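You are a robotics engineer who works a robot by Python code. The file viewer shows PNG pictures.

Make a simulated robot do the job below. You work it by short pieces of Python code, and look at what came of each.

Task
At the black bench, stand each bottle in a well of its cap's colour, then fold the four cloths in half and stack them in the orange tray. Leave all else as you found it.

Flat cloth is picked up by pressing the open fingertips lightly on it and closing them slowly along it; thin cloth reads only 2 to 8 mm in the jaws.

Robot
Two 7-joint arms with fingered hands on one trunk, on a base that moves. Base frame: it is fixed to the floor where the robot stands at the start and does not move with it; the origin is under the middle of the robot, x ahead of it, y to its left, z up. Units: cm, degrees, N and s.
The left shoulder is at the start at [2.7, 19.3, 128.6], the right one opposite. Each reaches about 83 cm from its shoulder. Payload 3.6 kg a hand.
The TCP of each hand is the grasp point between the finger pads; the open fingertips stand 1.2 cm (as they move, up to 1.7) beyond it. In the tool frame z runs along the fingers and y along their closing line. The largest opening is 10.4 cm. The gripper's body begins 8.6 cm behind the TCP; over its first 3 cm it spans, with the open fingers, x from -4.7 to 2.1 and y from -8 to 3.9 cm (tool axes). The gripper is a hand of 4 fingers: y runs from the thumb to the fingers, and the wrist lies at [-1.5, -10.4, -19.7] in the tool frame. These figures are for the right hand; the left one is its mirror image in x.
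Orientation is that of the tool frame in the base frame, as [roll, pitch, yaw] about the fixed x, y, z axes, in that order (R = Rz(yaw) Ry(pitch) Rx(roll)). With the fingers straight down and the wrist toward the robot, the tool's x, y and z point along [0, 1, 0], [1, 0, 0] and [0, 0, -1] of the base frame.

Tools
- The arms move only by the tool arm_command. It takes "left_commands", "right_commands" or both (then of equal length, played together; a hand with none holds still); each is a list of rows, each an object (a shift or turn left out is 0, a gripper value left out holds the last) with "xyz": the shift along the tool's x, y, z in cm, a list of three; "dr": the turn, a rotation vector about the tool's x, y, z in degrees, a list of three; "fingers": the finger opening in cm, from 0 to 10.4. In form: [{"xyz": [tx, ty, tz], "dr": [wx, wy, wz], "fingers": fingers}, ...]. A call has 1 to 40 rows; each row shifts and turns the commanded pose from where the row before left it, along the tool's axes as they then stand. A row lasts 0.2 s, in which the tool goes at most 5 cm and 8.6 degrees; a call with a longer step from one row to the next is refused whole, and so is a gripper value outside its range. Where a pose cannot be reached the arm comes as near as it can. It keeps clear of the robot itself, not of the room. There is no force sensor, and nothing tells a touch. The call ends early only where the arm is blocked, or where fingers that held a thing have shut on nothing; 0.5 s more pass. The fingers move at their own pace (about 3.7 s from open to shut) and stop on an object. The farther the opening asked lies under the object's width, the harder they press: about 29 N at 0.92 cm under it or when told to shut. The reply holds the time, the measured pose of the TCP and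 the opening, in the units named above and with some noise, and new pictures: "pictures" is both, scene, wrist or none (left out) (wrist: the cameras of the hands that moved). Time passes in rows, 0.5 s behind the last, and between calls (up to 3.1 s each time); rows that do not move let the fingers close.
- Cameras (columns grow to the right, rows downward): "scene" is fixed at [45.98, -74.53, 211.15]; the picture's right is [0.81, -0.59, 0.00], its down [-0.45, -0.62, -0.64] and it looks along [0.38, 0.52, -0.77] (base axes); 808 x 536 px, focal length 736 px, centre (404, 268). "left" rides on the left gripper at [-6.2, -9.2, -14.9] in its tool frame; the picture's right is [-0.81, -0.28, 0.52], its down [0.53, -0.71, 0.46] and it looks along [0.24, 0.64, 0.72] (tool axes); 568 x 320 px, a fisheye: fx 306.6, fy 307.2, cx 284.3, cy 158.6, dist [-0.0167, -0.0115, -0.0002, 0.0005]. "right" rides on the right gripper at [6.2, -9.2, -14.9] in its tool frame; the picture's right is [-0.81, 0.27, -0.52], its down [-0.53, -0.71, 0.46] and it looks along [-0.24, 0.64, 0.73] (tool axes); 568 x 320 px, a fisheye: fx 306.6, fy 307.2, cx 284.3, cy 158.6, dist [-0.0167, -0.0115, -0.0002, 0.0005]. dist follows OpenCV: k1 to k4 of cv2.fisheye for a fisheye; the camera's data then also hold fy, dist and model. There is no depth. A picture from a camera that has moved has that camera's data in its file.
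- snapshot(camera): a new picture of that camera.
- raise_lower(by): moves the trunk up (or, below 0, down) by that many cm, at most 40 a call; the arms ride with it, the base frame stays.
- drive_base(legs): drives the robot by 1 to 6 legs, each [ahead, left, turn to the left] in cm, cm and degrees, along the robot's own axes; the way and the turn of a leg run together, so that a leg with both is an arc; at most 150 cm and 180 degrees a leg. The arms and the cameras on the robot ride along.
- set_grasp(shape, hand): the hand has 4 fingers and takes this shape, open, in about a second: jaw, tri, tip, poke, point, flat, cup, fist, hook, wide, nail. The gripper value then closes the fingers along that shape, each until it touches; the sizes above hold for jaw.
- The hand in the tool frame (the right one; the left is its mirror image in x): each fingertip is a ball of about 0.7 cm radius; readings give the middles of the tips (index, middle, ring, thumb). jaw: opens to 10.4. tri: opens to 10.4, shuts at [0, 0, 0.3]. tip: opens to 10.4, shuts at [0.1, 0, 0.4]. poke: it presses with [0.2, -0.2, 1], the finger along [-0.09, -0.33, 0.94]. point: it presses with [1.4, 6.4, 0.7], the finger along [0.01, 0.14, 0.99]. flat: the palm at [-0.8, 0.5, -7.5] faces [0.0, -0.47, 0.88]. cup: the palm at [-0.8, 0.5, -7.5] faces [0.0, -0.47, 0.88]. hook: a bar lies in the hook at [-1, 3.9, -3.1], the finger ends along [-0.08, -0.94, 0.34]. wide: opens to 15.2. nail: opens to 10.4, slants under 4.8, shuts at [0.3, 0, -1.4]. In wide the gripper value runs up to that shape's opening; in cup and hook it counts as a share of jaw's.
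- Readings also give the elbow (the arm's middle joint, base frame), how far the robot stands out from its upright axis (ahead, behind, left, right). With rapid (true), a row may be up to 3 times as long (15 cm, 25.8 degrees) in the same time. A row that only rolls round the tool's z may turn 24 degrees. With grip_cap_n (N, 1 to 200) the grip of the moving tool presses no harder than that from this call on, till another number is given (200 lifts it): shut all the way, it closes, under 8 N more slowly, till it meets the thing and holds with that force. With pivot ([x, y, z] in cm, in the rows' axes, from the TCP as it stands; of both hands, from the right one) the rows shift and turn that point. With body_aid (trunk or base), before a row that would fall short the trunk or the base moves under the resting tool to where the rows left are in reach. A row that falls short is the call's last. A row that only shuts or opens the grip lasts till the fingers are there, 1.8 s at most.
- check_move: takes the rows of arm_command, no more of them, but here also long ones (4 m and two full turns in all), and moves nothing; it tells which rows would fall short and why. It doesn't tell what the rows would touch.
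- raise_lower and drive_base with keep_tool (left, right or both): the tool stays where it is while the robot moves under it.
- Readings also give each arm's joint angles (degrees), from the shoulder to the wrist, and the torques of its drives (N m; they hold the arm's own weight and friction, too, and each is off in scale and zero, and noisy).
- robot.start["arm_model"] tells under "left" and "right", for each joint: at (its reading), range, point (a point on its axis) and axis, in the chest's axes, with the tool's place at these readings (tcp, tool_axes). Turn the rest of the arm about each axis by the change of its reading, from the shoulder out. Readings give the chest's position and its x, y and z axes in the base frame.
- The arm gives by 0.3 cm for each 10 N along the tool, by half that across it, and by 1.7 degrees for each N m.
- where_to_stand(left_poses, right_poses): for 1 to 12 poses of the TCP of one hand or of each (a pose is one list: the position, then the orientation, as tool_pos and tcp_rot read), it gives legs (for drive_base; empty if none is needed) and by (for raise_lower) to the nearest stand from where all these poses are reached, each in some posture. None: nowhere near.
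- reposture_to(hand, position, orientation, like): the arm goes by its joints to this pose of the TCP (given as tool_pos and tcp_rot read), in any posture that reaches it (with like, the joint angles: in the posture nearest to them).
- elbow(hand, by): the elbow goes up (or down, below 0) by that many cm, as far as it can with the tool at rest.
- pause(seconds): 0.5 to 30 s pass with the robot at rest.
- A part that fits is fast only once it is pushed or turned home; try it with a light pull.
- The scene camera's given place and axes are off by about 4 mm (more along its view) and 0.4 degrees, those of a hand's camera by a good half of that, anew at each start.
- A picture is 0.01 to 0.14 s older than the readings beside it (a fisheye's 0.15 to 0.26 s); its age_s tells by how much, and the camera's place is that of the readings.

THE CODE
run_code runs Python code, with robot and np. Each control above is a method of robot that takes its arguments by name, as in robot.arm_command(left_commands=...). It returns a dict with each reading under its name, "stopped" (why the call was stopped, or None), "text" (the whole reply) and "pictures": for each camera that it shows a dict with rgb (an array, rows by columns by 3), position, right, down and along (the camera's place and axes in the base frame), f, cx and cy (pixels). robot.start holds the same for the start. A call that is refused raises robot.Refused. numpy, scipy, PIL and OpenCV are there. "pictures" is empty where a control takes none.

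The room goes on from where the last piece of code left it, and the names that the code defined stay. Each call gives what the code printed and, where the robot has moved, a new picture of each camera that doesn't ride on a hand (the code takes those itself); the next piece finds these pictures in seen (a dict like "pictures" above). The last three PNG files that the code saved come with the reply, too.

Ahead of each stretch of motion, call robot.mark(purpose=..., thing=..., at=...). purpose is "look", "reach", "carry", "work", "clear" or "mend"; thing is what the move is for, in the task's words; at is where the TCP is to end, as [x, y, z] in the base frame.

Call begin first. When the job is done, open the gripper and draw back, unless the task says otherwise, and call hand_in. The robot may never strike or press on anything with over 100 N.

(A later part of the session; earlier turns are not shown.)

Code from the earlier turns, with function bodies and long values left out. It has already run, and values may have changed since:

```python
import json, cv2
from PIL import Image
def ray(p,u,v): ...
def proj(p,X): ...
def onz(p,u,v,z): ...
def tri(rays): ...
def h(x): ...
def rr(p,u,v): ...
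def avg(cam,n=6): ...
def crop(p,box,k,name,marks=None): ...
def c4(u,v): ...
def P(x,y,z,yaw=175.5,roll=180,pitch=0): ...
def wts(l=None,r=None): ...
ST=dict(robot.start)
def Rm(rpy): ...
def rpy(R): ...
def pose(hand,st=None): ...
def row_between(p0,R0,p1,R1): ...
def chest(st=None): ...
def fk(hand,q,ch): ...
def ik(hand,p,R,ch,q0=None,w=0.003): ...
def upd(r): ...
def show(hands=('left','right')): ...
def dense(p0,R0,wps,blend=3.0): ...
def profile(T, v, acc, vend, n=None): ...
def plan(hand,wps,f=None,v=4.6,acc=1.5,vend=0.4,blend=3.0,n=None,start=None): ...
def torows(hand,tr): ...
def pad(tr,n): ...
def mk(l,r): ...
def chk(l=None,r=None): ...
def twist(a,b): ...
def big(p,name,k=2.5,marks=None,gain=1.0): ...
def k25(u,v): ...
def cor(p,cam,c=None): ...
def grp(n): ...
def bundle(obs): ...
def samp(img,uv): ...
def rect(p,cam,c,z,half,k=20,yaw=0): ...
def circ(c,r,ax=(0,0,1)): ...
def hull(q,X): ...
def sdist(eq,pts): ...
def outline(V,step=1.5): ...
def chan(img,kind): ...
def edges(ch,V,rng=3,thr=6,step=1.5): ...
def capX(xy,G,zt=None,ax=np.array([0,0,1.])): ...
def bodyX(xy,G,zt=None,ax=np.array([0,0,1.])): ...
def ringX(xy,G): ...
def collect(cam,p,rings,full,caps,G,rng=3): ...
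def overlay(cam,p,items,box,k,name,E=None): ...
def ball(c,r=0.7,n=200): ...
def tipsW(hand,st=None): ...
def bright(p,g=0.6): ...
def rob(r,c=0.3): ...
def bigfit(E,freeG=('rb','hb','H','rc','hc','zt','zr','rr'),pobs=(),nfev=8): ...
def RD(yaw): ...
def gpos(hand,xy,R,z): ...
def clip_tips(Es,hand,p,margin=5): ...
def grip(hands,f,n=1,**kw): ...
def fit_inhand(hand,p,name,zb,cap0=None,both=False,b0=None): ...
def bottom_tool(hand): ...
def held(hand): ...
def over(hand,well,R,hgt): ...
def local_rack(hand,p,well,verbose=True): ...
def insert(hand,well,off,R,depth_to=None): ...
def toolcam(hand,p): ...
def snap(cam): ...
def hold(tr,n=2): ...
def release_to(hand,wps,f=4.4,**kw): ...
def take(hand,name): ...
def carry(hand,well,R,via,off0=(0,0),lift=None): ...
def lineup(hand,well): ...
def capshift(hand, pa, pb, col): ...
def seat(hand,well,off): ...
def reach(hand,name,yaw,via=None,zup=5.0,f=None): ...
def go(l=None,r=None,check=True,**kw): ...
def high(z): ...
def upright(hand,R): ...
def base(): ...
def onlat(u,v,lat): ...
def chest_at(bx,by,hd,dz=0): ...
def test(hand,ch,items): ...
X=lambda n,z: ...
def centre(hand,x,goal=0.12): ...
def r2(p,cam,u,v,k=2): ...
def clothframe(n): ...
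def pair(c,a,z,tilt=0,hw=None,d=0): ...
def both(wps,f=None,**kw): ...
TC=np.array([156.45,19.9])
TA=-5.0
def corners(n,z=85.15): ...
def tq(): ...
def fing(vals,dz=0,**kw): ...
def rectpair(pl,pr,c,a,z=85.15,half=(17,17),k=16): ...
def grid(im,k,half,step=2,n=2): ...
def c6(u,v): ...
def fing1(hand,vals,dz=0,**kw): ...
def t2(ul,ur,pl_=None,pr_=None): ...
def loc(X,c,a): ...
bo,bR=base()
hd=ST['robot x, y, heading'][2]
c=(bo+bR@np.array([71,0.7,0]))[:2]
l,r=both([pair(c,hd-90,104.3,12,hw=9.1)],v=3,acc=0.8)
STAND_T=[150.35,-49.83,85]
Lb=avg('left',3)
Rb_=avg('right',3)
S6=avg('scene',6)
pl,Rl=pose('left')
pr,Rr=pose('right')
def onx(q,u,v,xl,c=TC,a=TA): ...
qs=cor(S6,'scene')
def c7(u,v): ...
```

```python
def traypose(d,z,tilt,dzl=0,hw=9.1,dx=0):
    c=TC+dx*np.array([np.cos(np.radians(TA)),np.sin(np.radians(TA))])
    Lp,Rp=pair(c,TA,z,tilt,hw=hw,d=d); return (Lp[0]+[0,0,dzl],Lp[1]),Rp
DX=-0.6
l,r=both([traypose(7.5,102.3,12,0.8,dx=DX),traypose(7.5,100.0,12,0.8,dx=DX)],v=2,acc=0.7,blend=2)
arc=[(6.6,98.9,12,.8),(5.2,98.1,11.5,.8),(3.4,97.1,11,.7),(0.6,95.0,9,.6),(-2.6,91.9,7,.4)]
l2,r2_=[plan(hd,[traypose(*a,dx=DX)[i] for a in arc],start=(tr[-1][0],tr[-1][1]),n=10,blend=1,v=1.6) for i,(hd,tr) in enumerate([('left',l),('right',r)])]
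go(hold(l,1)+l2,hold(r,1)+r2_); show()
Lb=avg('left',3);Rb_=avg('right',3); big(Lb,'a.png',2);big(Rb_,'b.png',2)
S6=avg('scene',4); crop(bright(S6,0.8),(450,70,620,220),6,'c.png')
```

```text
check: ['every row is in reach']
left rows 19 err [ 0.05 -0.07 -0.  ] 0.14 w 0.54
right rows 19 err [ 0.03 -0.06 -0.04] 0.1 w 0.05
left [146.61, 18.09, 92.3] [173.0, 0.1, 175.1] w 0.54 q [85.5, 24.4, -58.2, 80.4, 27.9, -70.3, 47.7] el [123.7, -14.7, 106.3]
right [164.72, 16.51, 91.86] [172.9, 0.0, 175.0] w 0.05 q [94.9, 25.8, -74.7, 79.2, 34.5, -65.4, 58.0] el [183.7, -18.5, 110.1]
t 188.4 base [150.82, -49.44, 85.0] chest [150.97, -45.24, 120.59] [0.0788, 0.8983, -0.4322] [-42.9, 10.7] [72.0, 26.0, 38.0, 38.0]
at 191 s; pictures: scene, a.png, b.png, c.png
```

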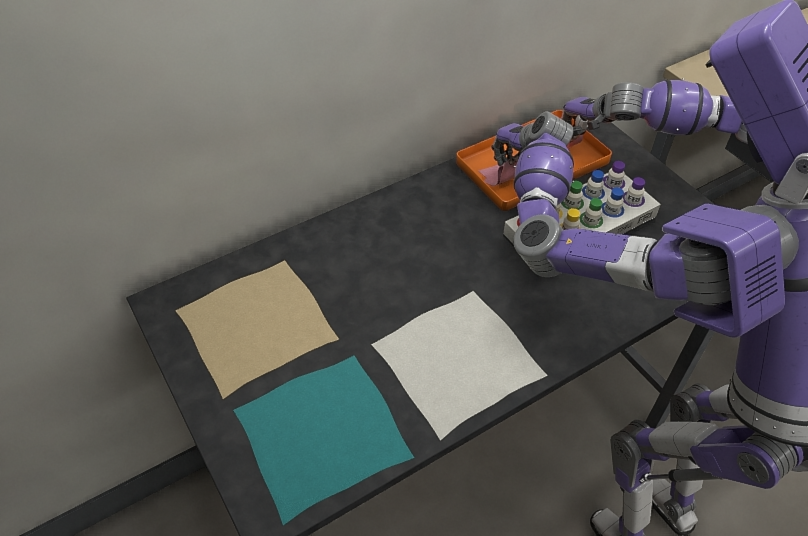

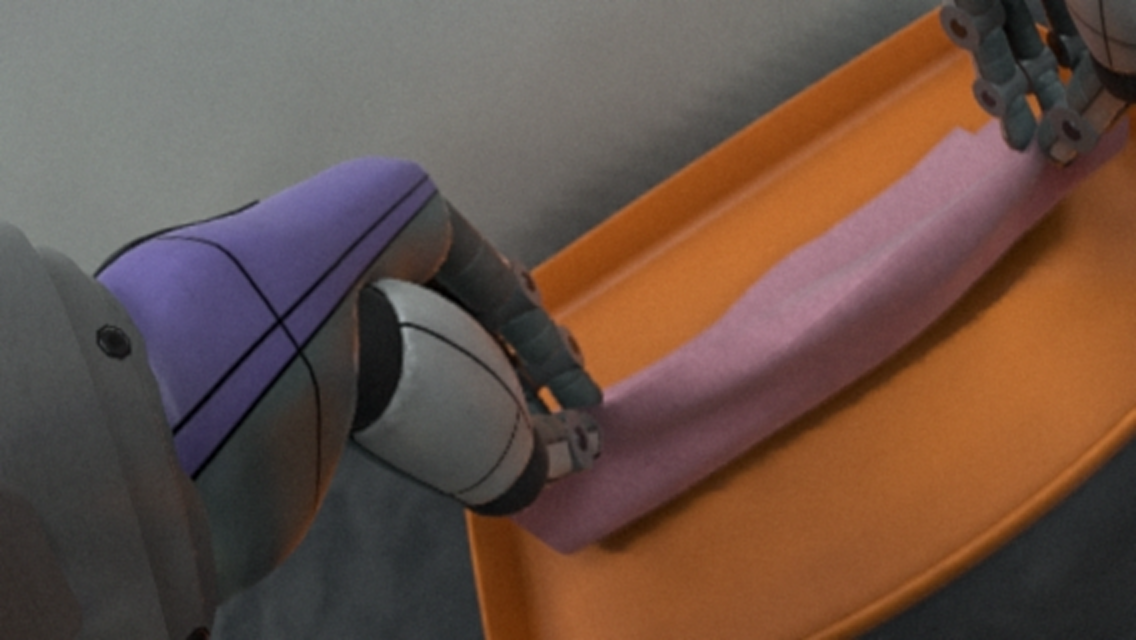

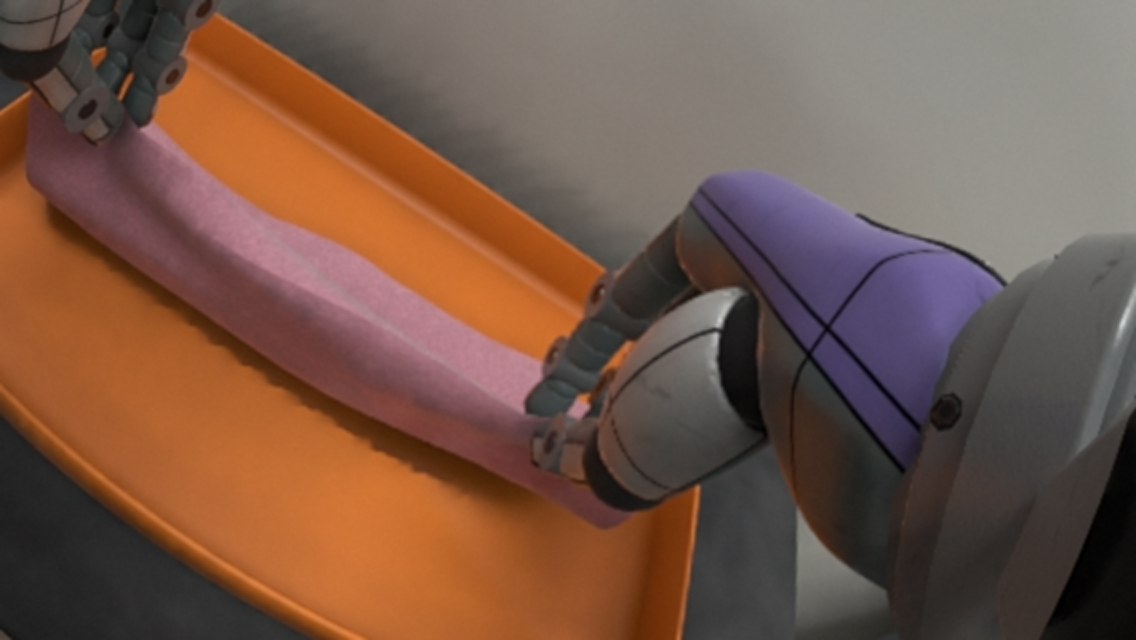

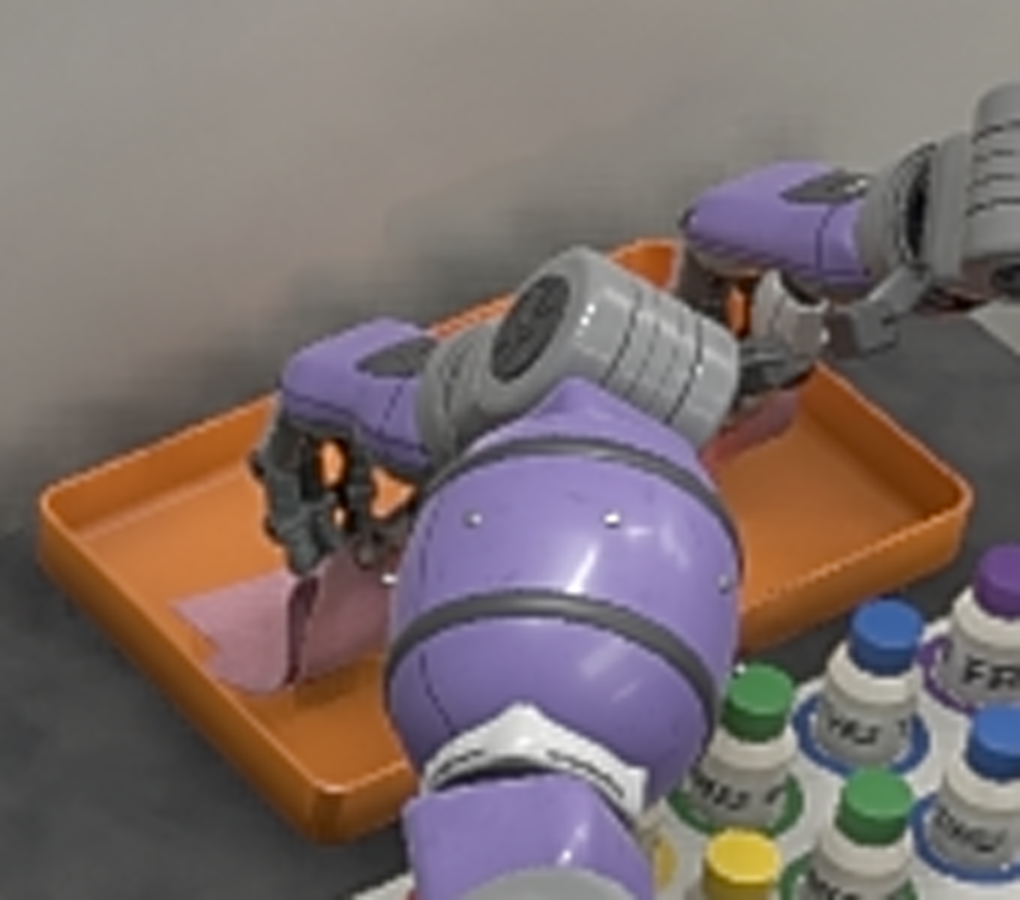

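```python
def c6b(u,v): return (450+(u+.5)/6-.5,70+(v+.5)/6-.5)
qs=cor(S6,'scene')
for n,uv in dict(a=(170,604),b=(217,650),c=(203,668),d=(250,692)).items(): print(n,loc(onz(qs,*c6b(*uv),85.5),TC,TA))
HT=(19,13)
Image.fromarray(grid(rectpair(Lb,Rb_,TC,TA,z=85.5,half=HT,k=18),18,HT)).save('a.png')
Image.fromarray(grid(rect(S6,'scene',TC,85.5,HT,30,TA),30,HT,n=1)).save('b.png')
```

```text
a [-13.74   4.36  85.5 ]
b [-13.7    1.05  85.5 ]
c [-14.82   0.47  85.5 ]
d [-14.01  -1.7   85.5 ]
at 191 s; pictures: a.png, b.png
```

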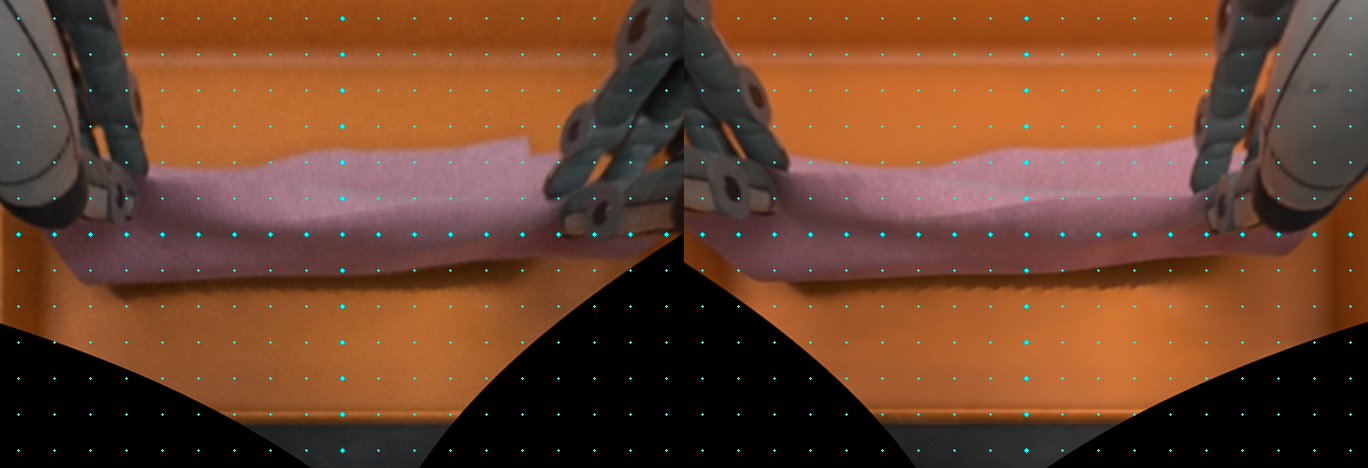

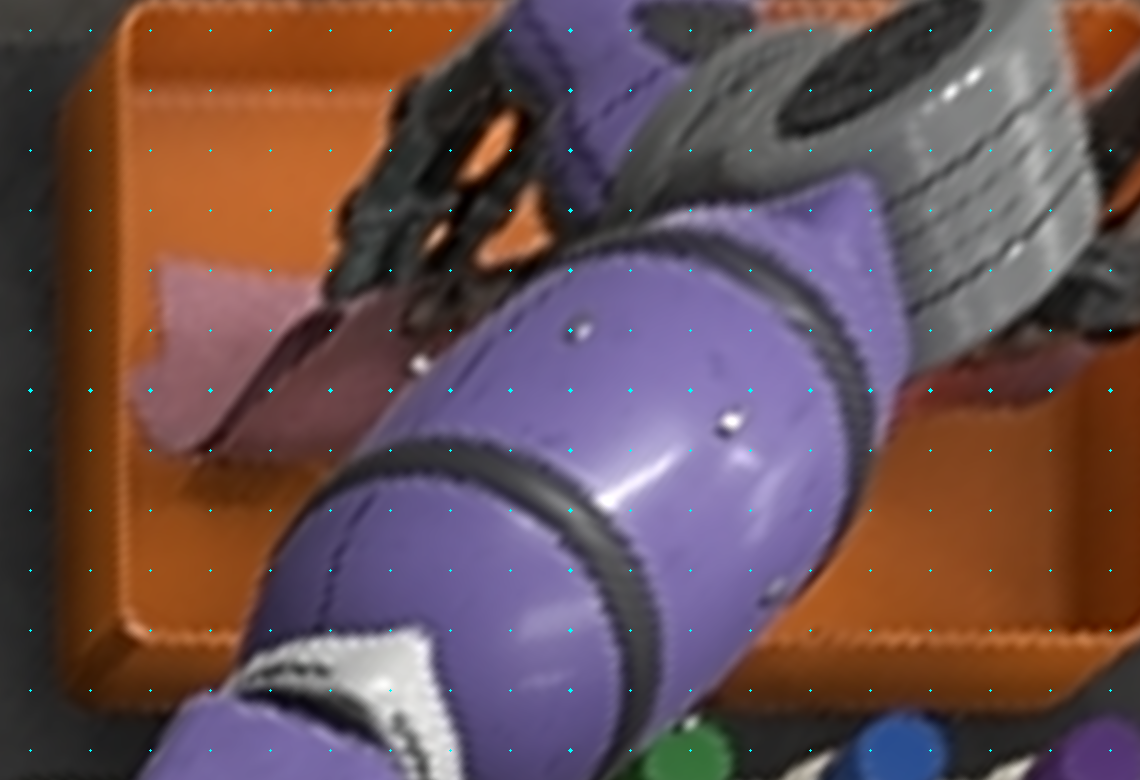

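```python
def enh(p,box,k,name,sig=0.0,lo=2,hi=98,mask=None):
    x0,y0,x1,y1=box; im=p['rgbf'][y0:y1,x0:x1] if 'rgbf' in p else p['rgb'][y0:y1,x0:x1].astype(np.float32)
    im=cv2.resize(im.astype(np.float32),None,fx=k,fy=k,interpolation=cv2.INTER_CUBIC)
    g=im.mean(2); m=mask(im) if mask else np.ones(g.shape,bool)
    a,b=np.percentile(g[m],[lo,hi]); o=np.clip((g-a)/(b-a),0,1)*255
    Image.fromarray(np.hstack([np.clip(im,0,255),np.repeat(o[...,None],3,2)]).astype(np.uint8)).save(name)
def avgf(cam,n=16):
    ps=[snap(cam) for _ in range(n)]; p=dict(ps[-1]); p['rgbf']=np.mean([q['rgb'].astype(np.float32) for q in ps],0); p['rgb']=(p['rgbf']+.5).astype(np.uint8); return p
S7=avgf('scene',24); Lb=avgf('left',12); Rb_=avgf('right',12)
pinkm=lambda im:(im[...,2]>im[...,1]*0.98)&(im[...,0]>im[...,2]*1.1)&(im[...,0]>100)
enh(S7,(472,150,522,195),14,'a.png',mask=pinkm)
enh(Lb,(400,40,568,170),4,'b.png',mask=pinkm)
enh(Rb_,(0,30,180,170),4,'c.png',mask=pinkm)
```

```text
at 191 s; pictures: a.png, b.png, c.png
```

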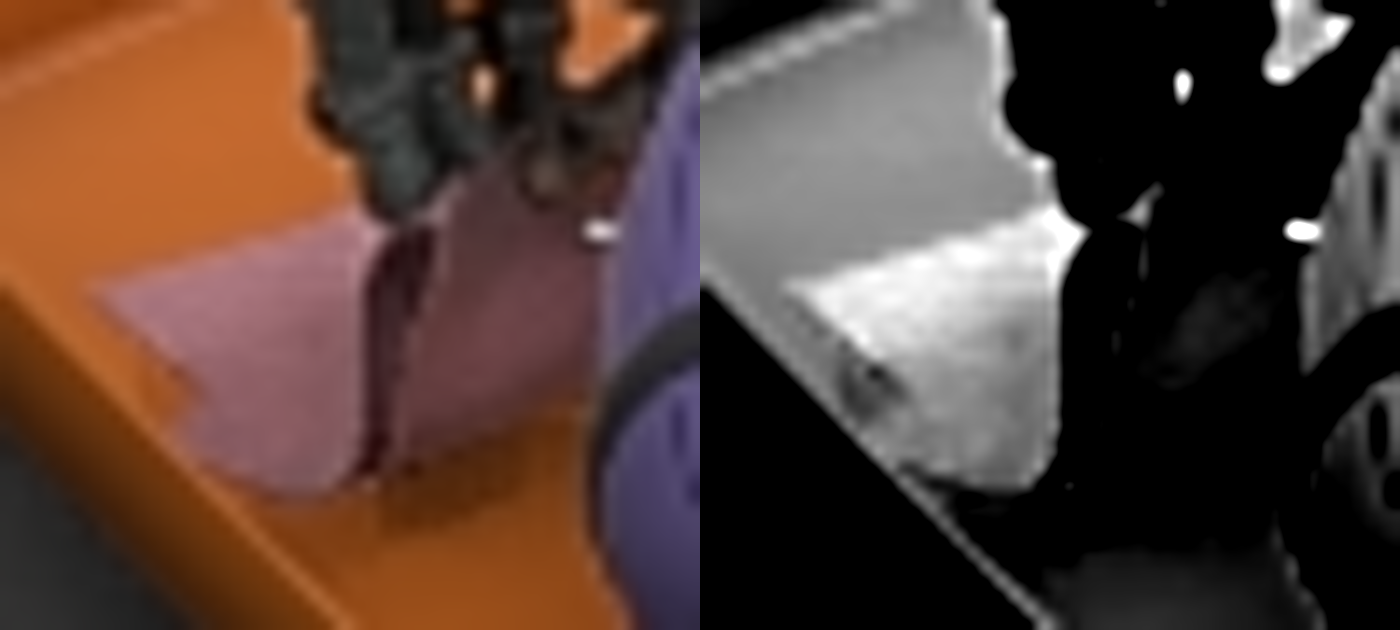

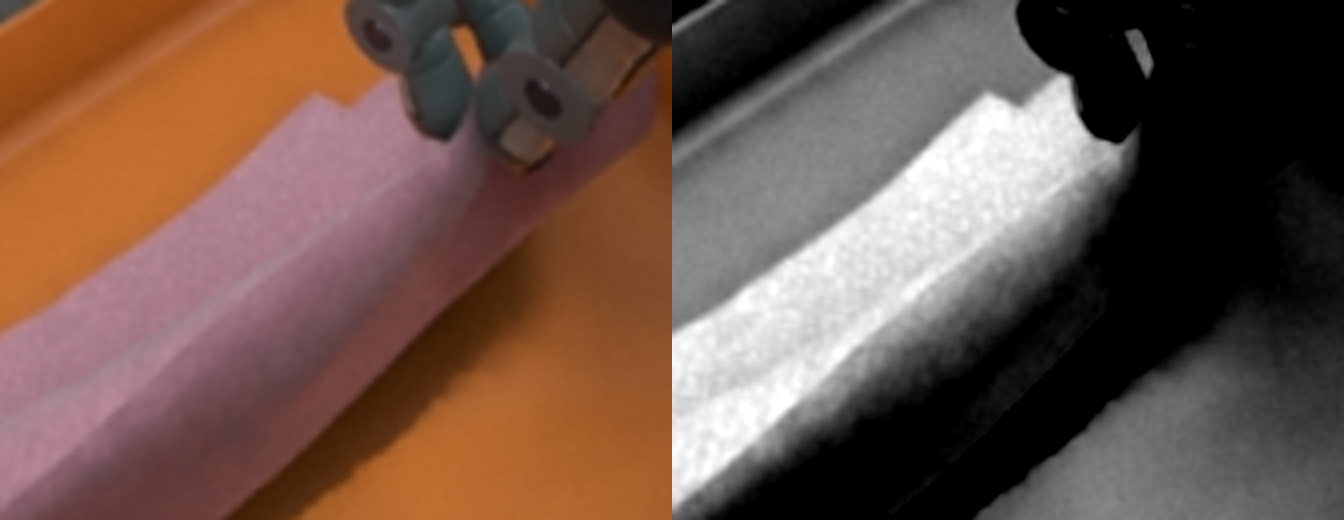

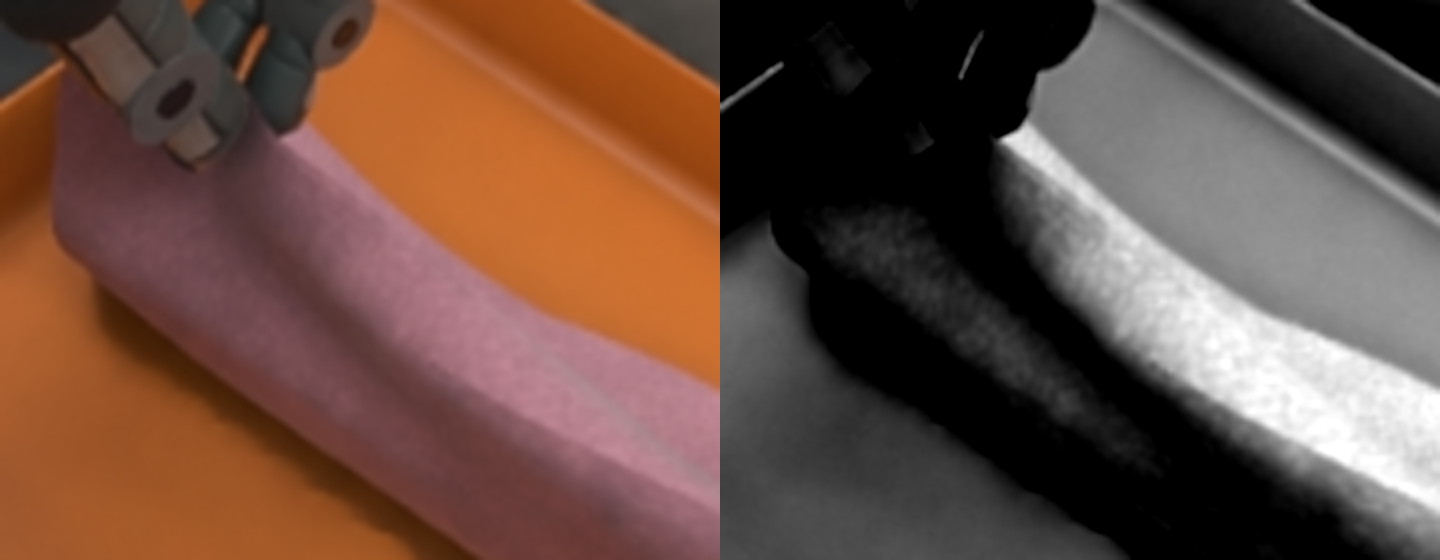

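```python
pr,Rr=pose('right'); pl,Rl=pose('left')
X_,e=t2((1069,130),(549,441)); print('right thumb hub',Rr.T@(X_-pr),e)
X_,e=t2((583,440),(88,109)); print('left thumb hub',Rl.T@(X_-pl),e)
X_,e=t2((988,97),(553,353)); print('right index hub',Rr.T@(X_-pr),e)
qs=cor(S7,'scene')
def tool_pts(hand,pts): 
    p,R=pose(hand); return [p+R@np.array(x,float) for x in pts]
pts=[(0,y,z) for y in(-6,-5,-4,-3,-2,-1,0) for z in(1,0,-1,-2,-3,-4)]
crop(bright(Lb,0.7),(448,0,568,110),9,'a.png',marks=[proj(cor(Lb,'left'),x) for x in tool_pts('right',pts)])
# tray inner floor and rim from the pictures
for uv in [(900,597),(1050,497),(1130,420)]: print('near rim',loc(onz(cor(Lb,'left'),h(uv[0]),h(uv[1]),88.15),TC,TA))
print(ST['right_fingertips'],ST['left_fingertips'])
```

```text
right thumb hub [ 0.83 -1.4  -1.31] [0.02, 0.02]
left thumb hub [-0.92 -1.42 -1.6 ] [0.08, 0.08]
right index hub [ 1.51  1.64 -0.77] [0.06, 0.06]
near rim [ -3.59 -10.58  88.15]
near rim [  1.47 -10.66  88.15]
near rim [  4.96 -10.5   88.15]
[[0.63, 0.73, 0.44], [-1.08, 0.4, 0.32], [-2.84, -0.05, 0.0], [0.11, -0.52, 0.12]] [[-0.57, 1.11, 0.43], [1.09, 0.82, 0.29], [2.75, 0.51, -0.02], [-0.18, -0.21, -0.04]]
at 191 s; pictures: a.png
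```

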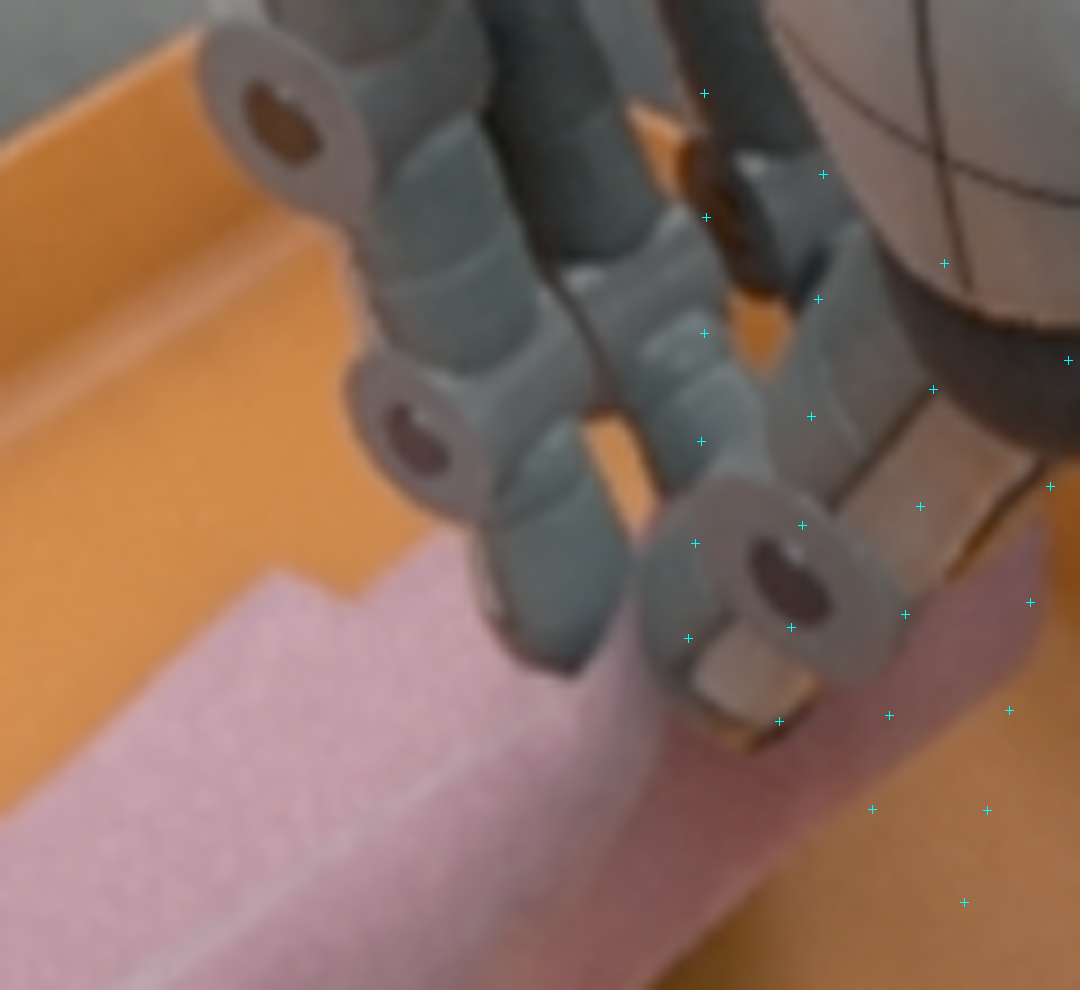

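```python
l,r=both([traypose(-5.0,89.4,3,0.1,dx=DX),traypose(-6.6,87.0,0,0,dx=DX)],v=1.5,acc=0.7,blend=1)
go(hold(l,1),hold(r,1)); tq()
def look(n=4):
    global Lb,Rb_,S6
    Lb=avgf('left',n);Rb_=avgf('right',n);S6=avgf('scene',n)
    Image.fromarray(np.vstack([cv2.resize(p['rgb'],None,fx=2,fy=2,interpolation=cv2.INTER_CUBIC) for p in(Lb,Rb_)])).save('a.png')
def lookt(n=4,z=85.6):
    look(n); crop(bright(S6,0.8),(450,80,620,220),6,'b.png')
    Image.fromarray(grid(rectpair(Lb,Rb_,TC,TA,z=z,half=HT,k=20),20,HT)).save('c.png')
lookt()
```

```text
check: ['every row is in reach']
left rows 8 err [0.02 0.02 0.11] 0.3 w 0.54
right rows 8 err [-0.08  0.03  0.07] 0.14 w 0.05
  left z 87.11 tq [15.64, 2.05, 5.43, 3.21, -0.29, 0.02, 0.02] tips [[-0.57, 1.11, 0.43], [1.09, 0.82, 0.29], [2.75, 0.51, -0.02], [-0.18, -0.21, -0.04]]
  right z 87.07 tq [16.82, 1.36, 6.31, 2.31, -0.63, 0.11, 0.14] tips [[0.63, 0.73, 0.44], [-1.08, 0.4, 0.32], [-2.84, -0.05, 0.0], [0.06, -0.42, 0.13]]
at 193 s; pictures: scene, a.png, b.png, c.png
```

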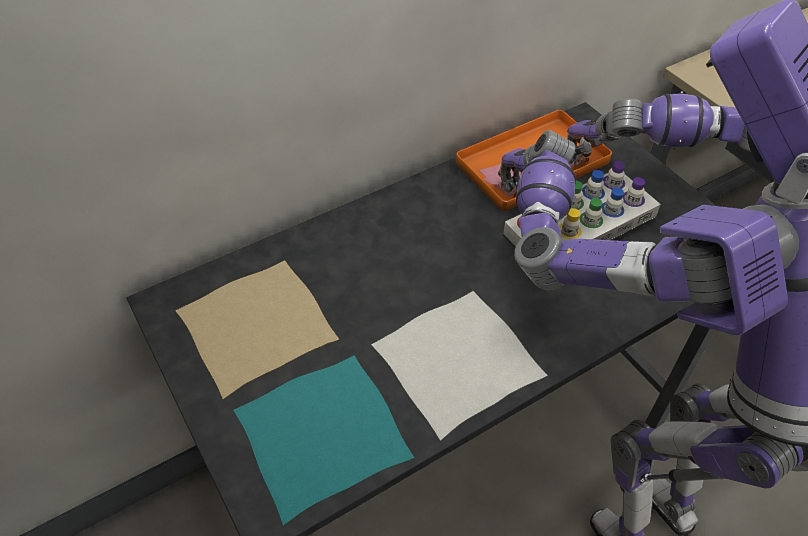

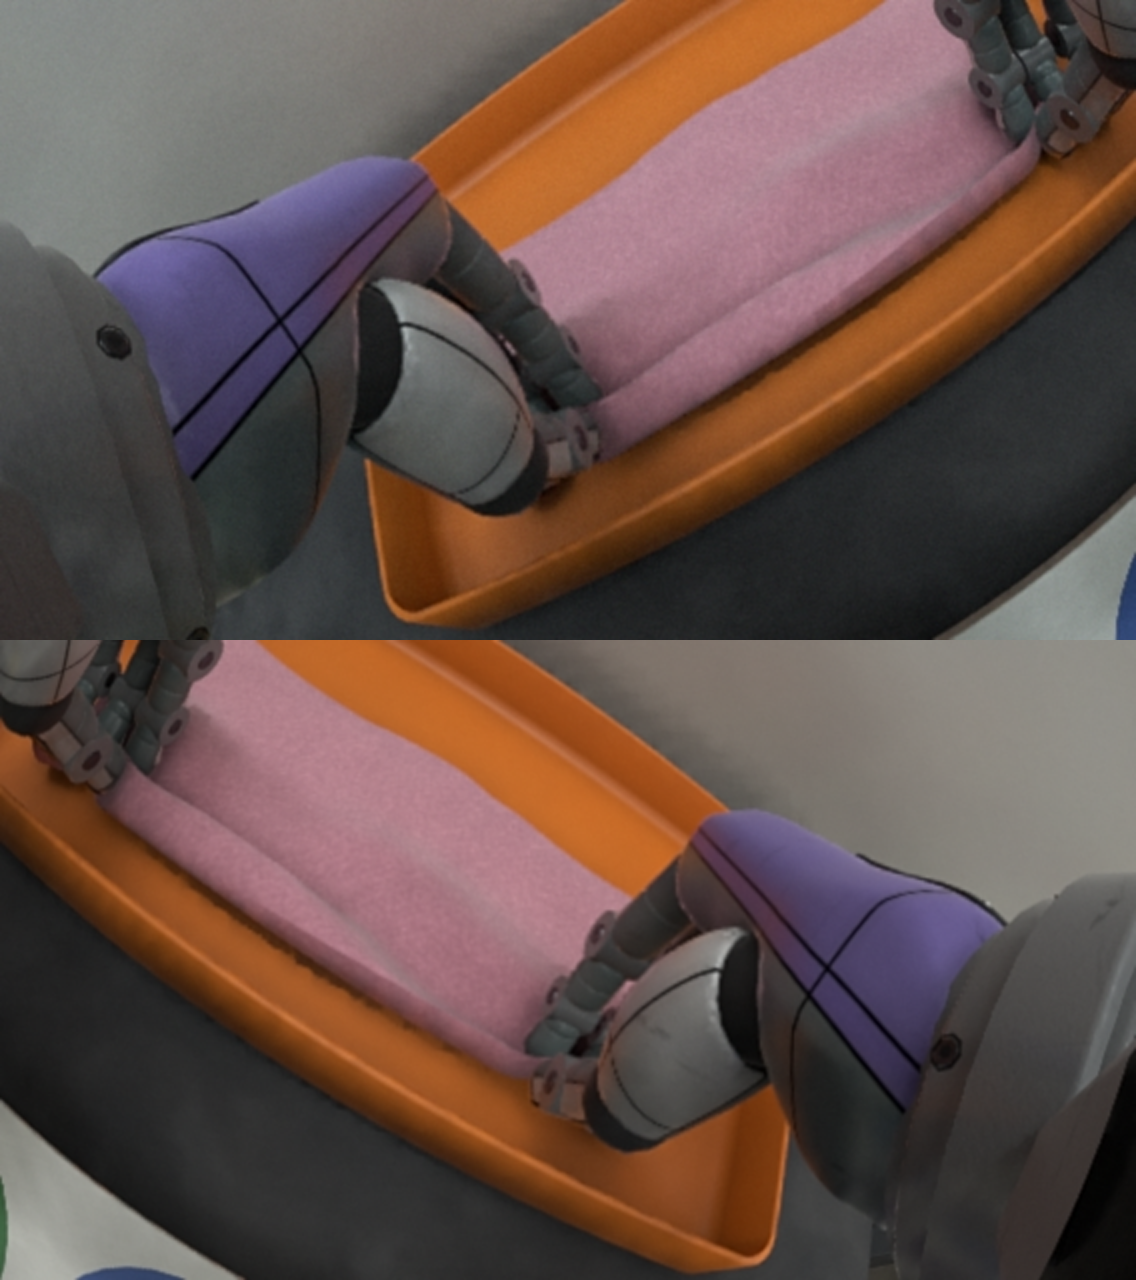

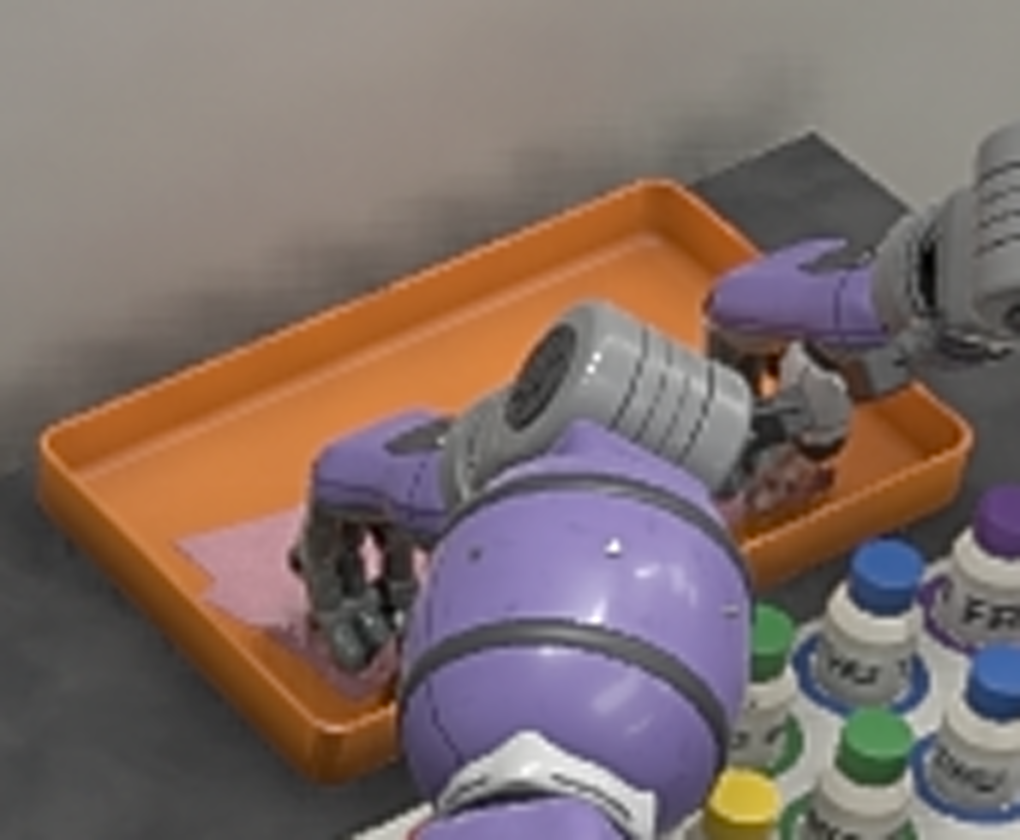

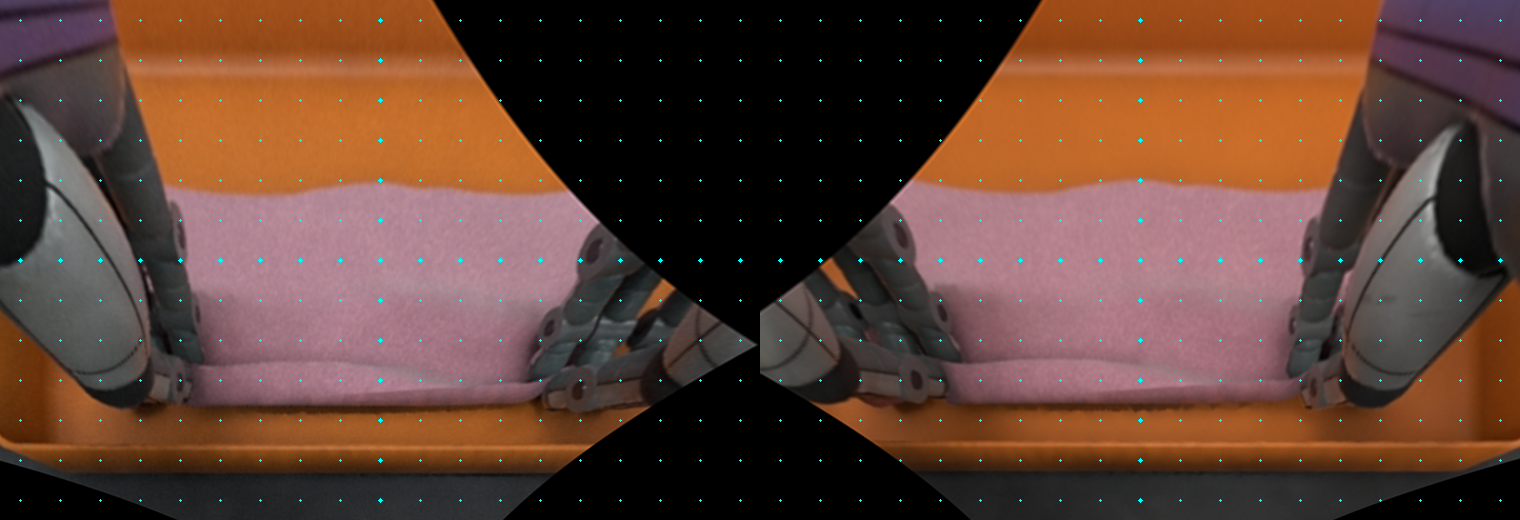

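```python
robot.mark(purpose='clear',thing='pink cloth',at=[156,14,97])
pl,Rl=pose('left'); pr,Rr=pose('right')
l,r=both([traypose(-6.2,90,0,dx=DX),traypose(-5.5,97.5,0,dx=DX,hw=9.4)],v=3,acc=1.0,blend=1.5)
l=[[pl,Rl,2.0]]+l; r=[[pr,Rr,2.0]]+r
l[4][2]=r[4][2]=5.0
go(hold(l,2),hold(r,2))
lookt(6)
```

```text
check: ['every row is in reach']
left rows 10 err [-0.06  0.07 -0.04] 0.32 w 4.84
right rows 10 err [ 0.04 -0.04  0.01] 0.1 w 4.93
at 196 s; pictures: scene, a.png, b.png, c.png
```

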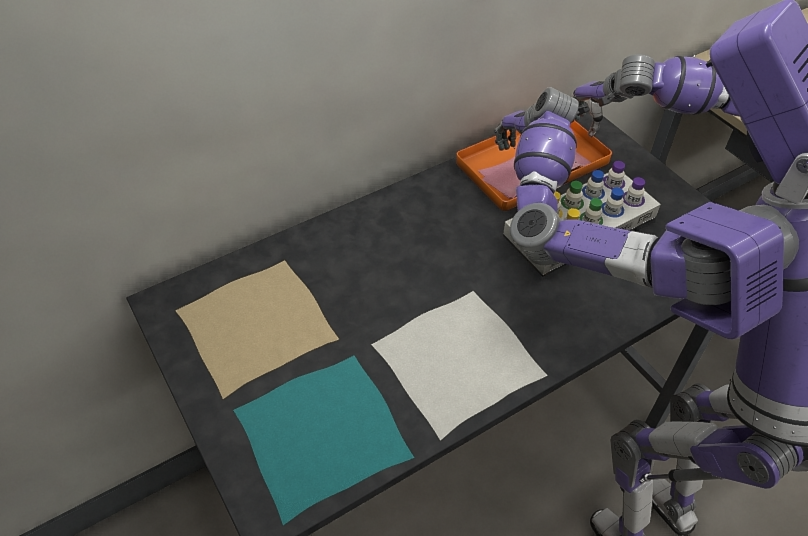

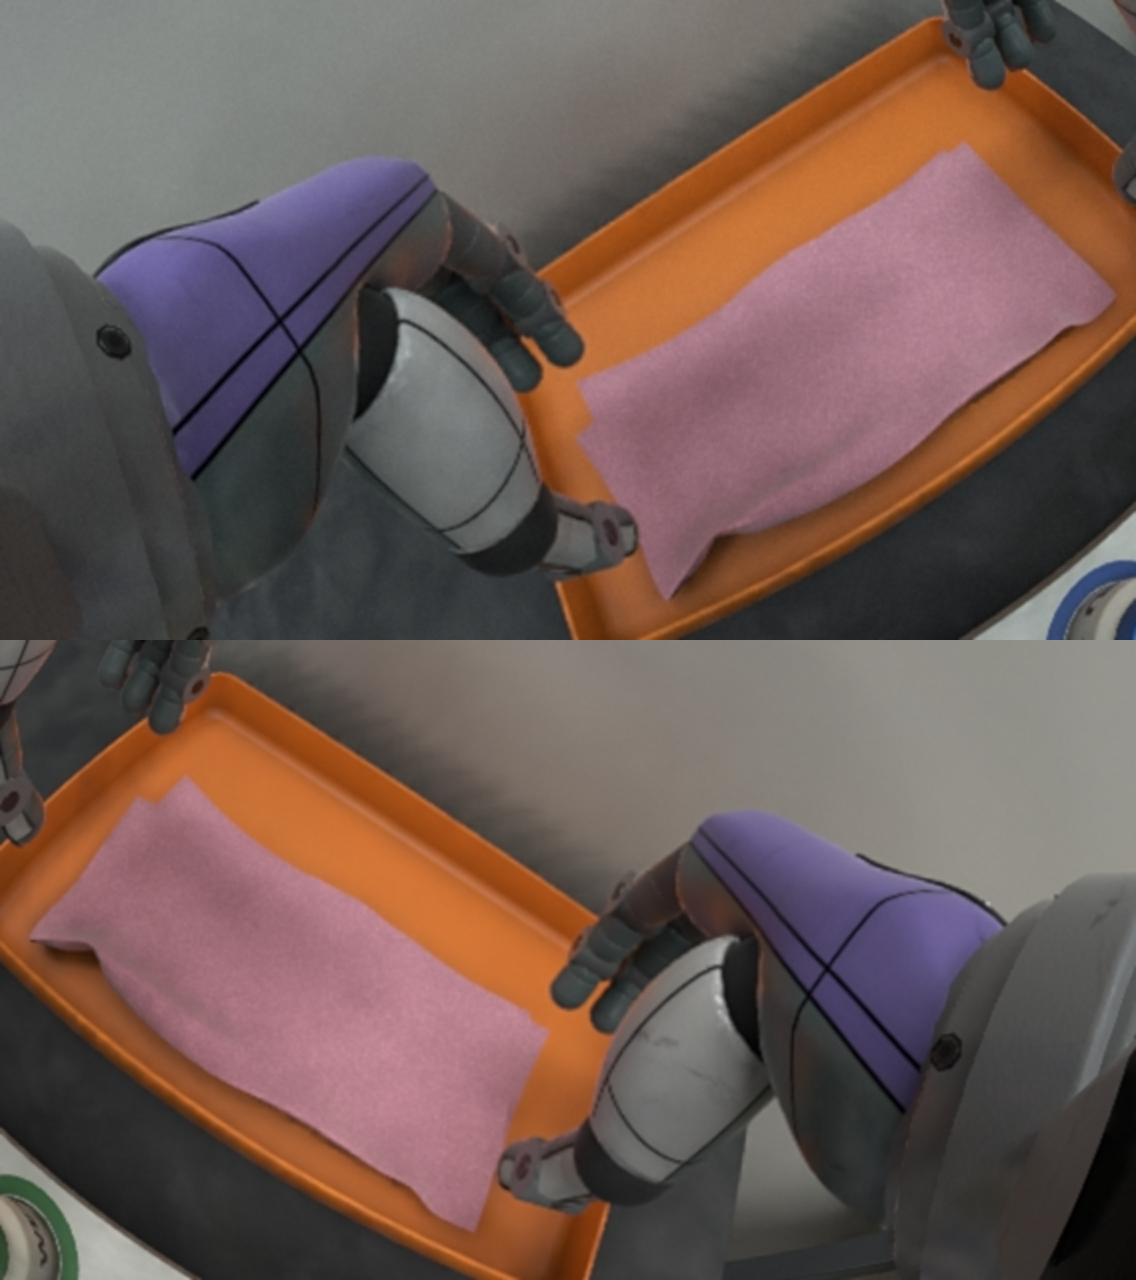

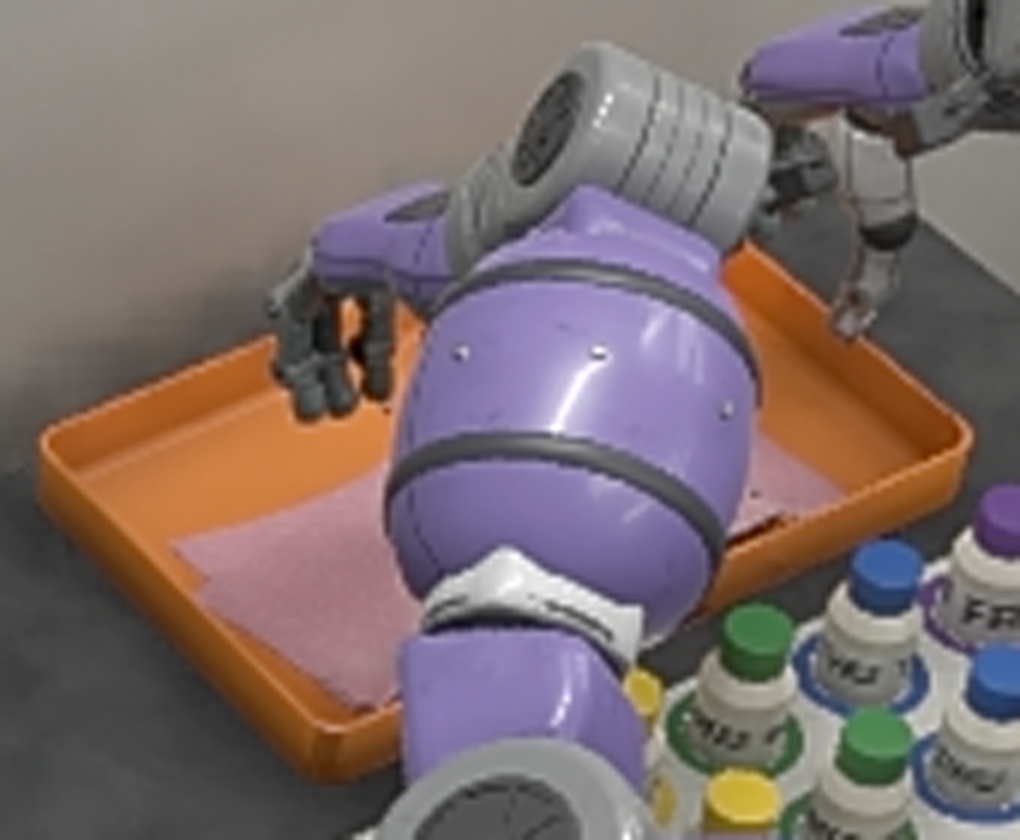

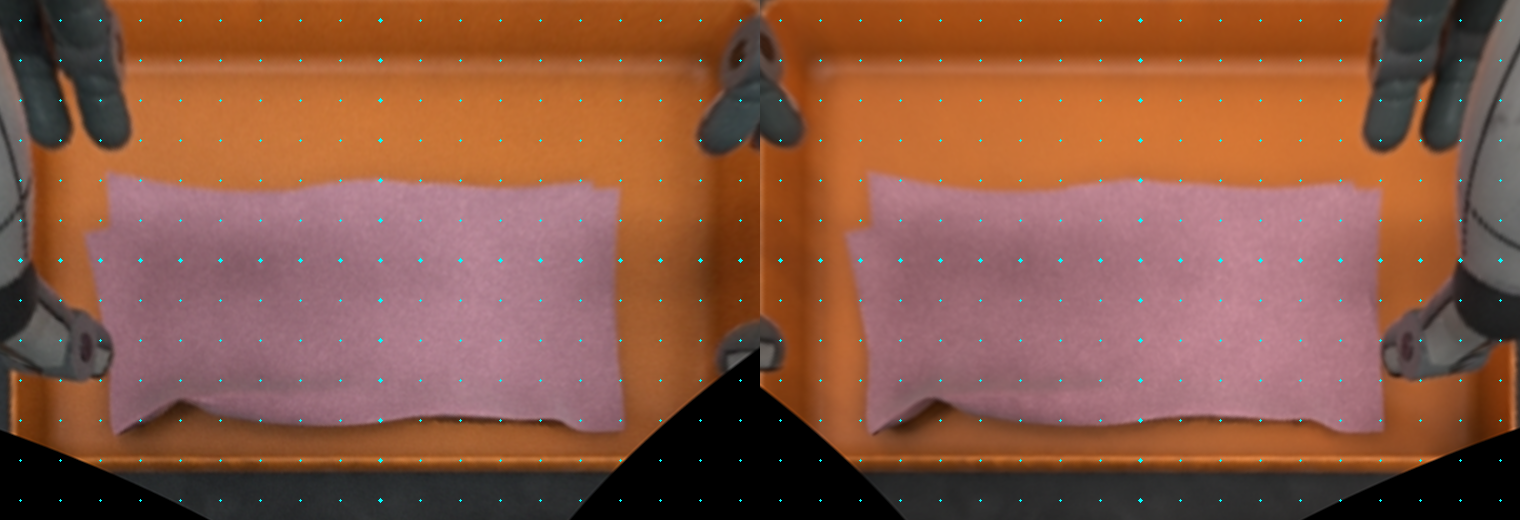

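```python
def tw(x,d,z):
    ex=np.array([np.cos(np.radians(TA)),np.sin(np.radians(TA))]); ey=np.array([-ex[1],ex[0]]); return np.r_[TC+x*ex+d*ey,z]
Rt=pair(TC,TA,0,-14)[0][1]
tips=np.array(ST['left_fingertips']); fm=(tips[0]+tips[1])/2; print(fm,[np.round(Rt@(t-fm),2) for t in tips])
def fp(x,d,z): return tw(x,d,z)-Rt@fm
robot.mark(purpose='work',thing='pink cloth',at=fp(-10.2,1.9,86.3).tolist())
l=plan('left',[(fp(-11,-0.8,89),Rt),(fp(-11,-0.8,86.8),Rt)],blend=1.5,vend=0.3)
go(l=l); t0=np.array(ST['left_joint torques'])
for z in (86.3,86.1,85.9):
    go(l=[[fp(-11,-0.8,z),Rt,None]],check=False); dt=np.array(ST['left_joint torques'])-t0; zt_=(pose('left')[0]+pose('left')[1]@fm)[2]; print(z,zt_,dt)
    if zt_-z>0.08 or dt[0]<-1.5: break
show(['left']); lookt()
```

```text
[0.23 3.2  0.4 ] [array([ 0.82, -0.05,  0.01]), array([-0.82,  0.05, -0.01]), array([-2.52,  0.36,  0.39]), array([-0.36, -6.25,  1.76])]
check: ['every row is in reach']
left rows 6 err [ 0.04  0.01 -0.08] 0.37 w 4.84
left rows 1 err [0.04 0.   0.05] 0.14 w 4.84
86.3 86.34410443312808 [-0.25 -0.3  -0.2  -0.14  0.05 -0.08 -0.09]
left rows 1 err [-0.02  0.    0.19] 0.14 w 4.97
86.1 86.29418481165386 [-1.78 -0.32 -0.91 -1.24 -0.01 -0.3  -0.15]
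left [145.37, 17.05, 87.45] [-166.1, 0.0, 174.9] w 4.97 q [89.9, 15.4, -56.2, 55.5, 42.8, -75.8, 31.6] el [128.5, -13.0, 107.9]
t 198.6 base [150.82, -49.44, 85.0] chest [150.97, -45.28, 120.65] [0.0789, 0.8988, -0.4313] [-42.9, 10.7] [73.0, 26.0, 33.0, 39.0]
at 199 s; pictures: scene, a.png, b.png, c.png
```

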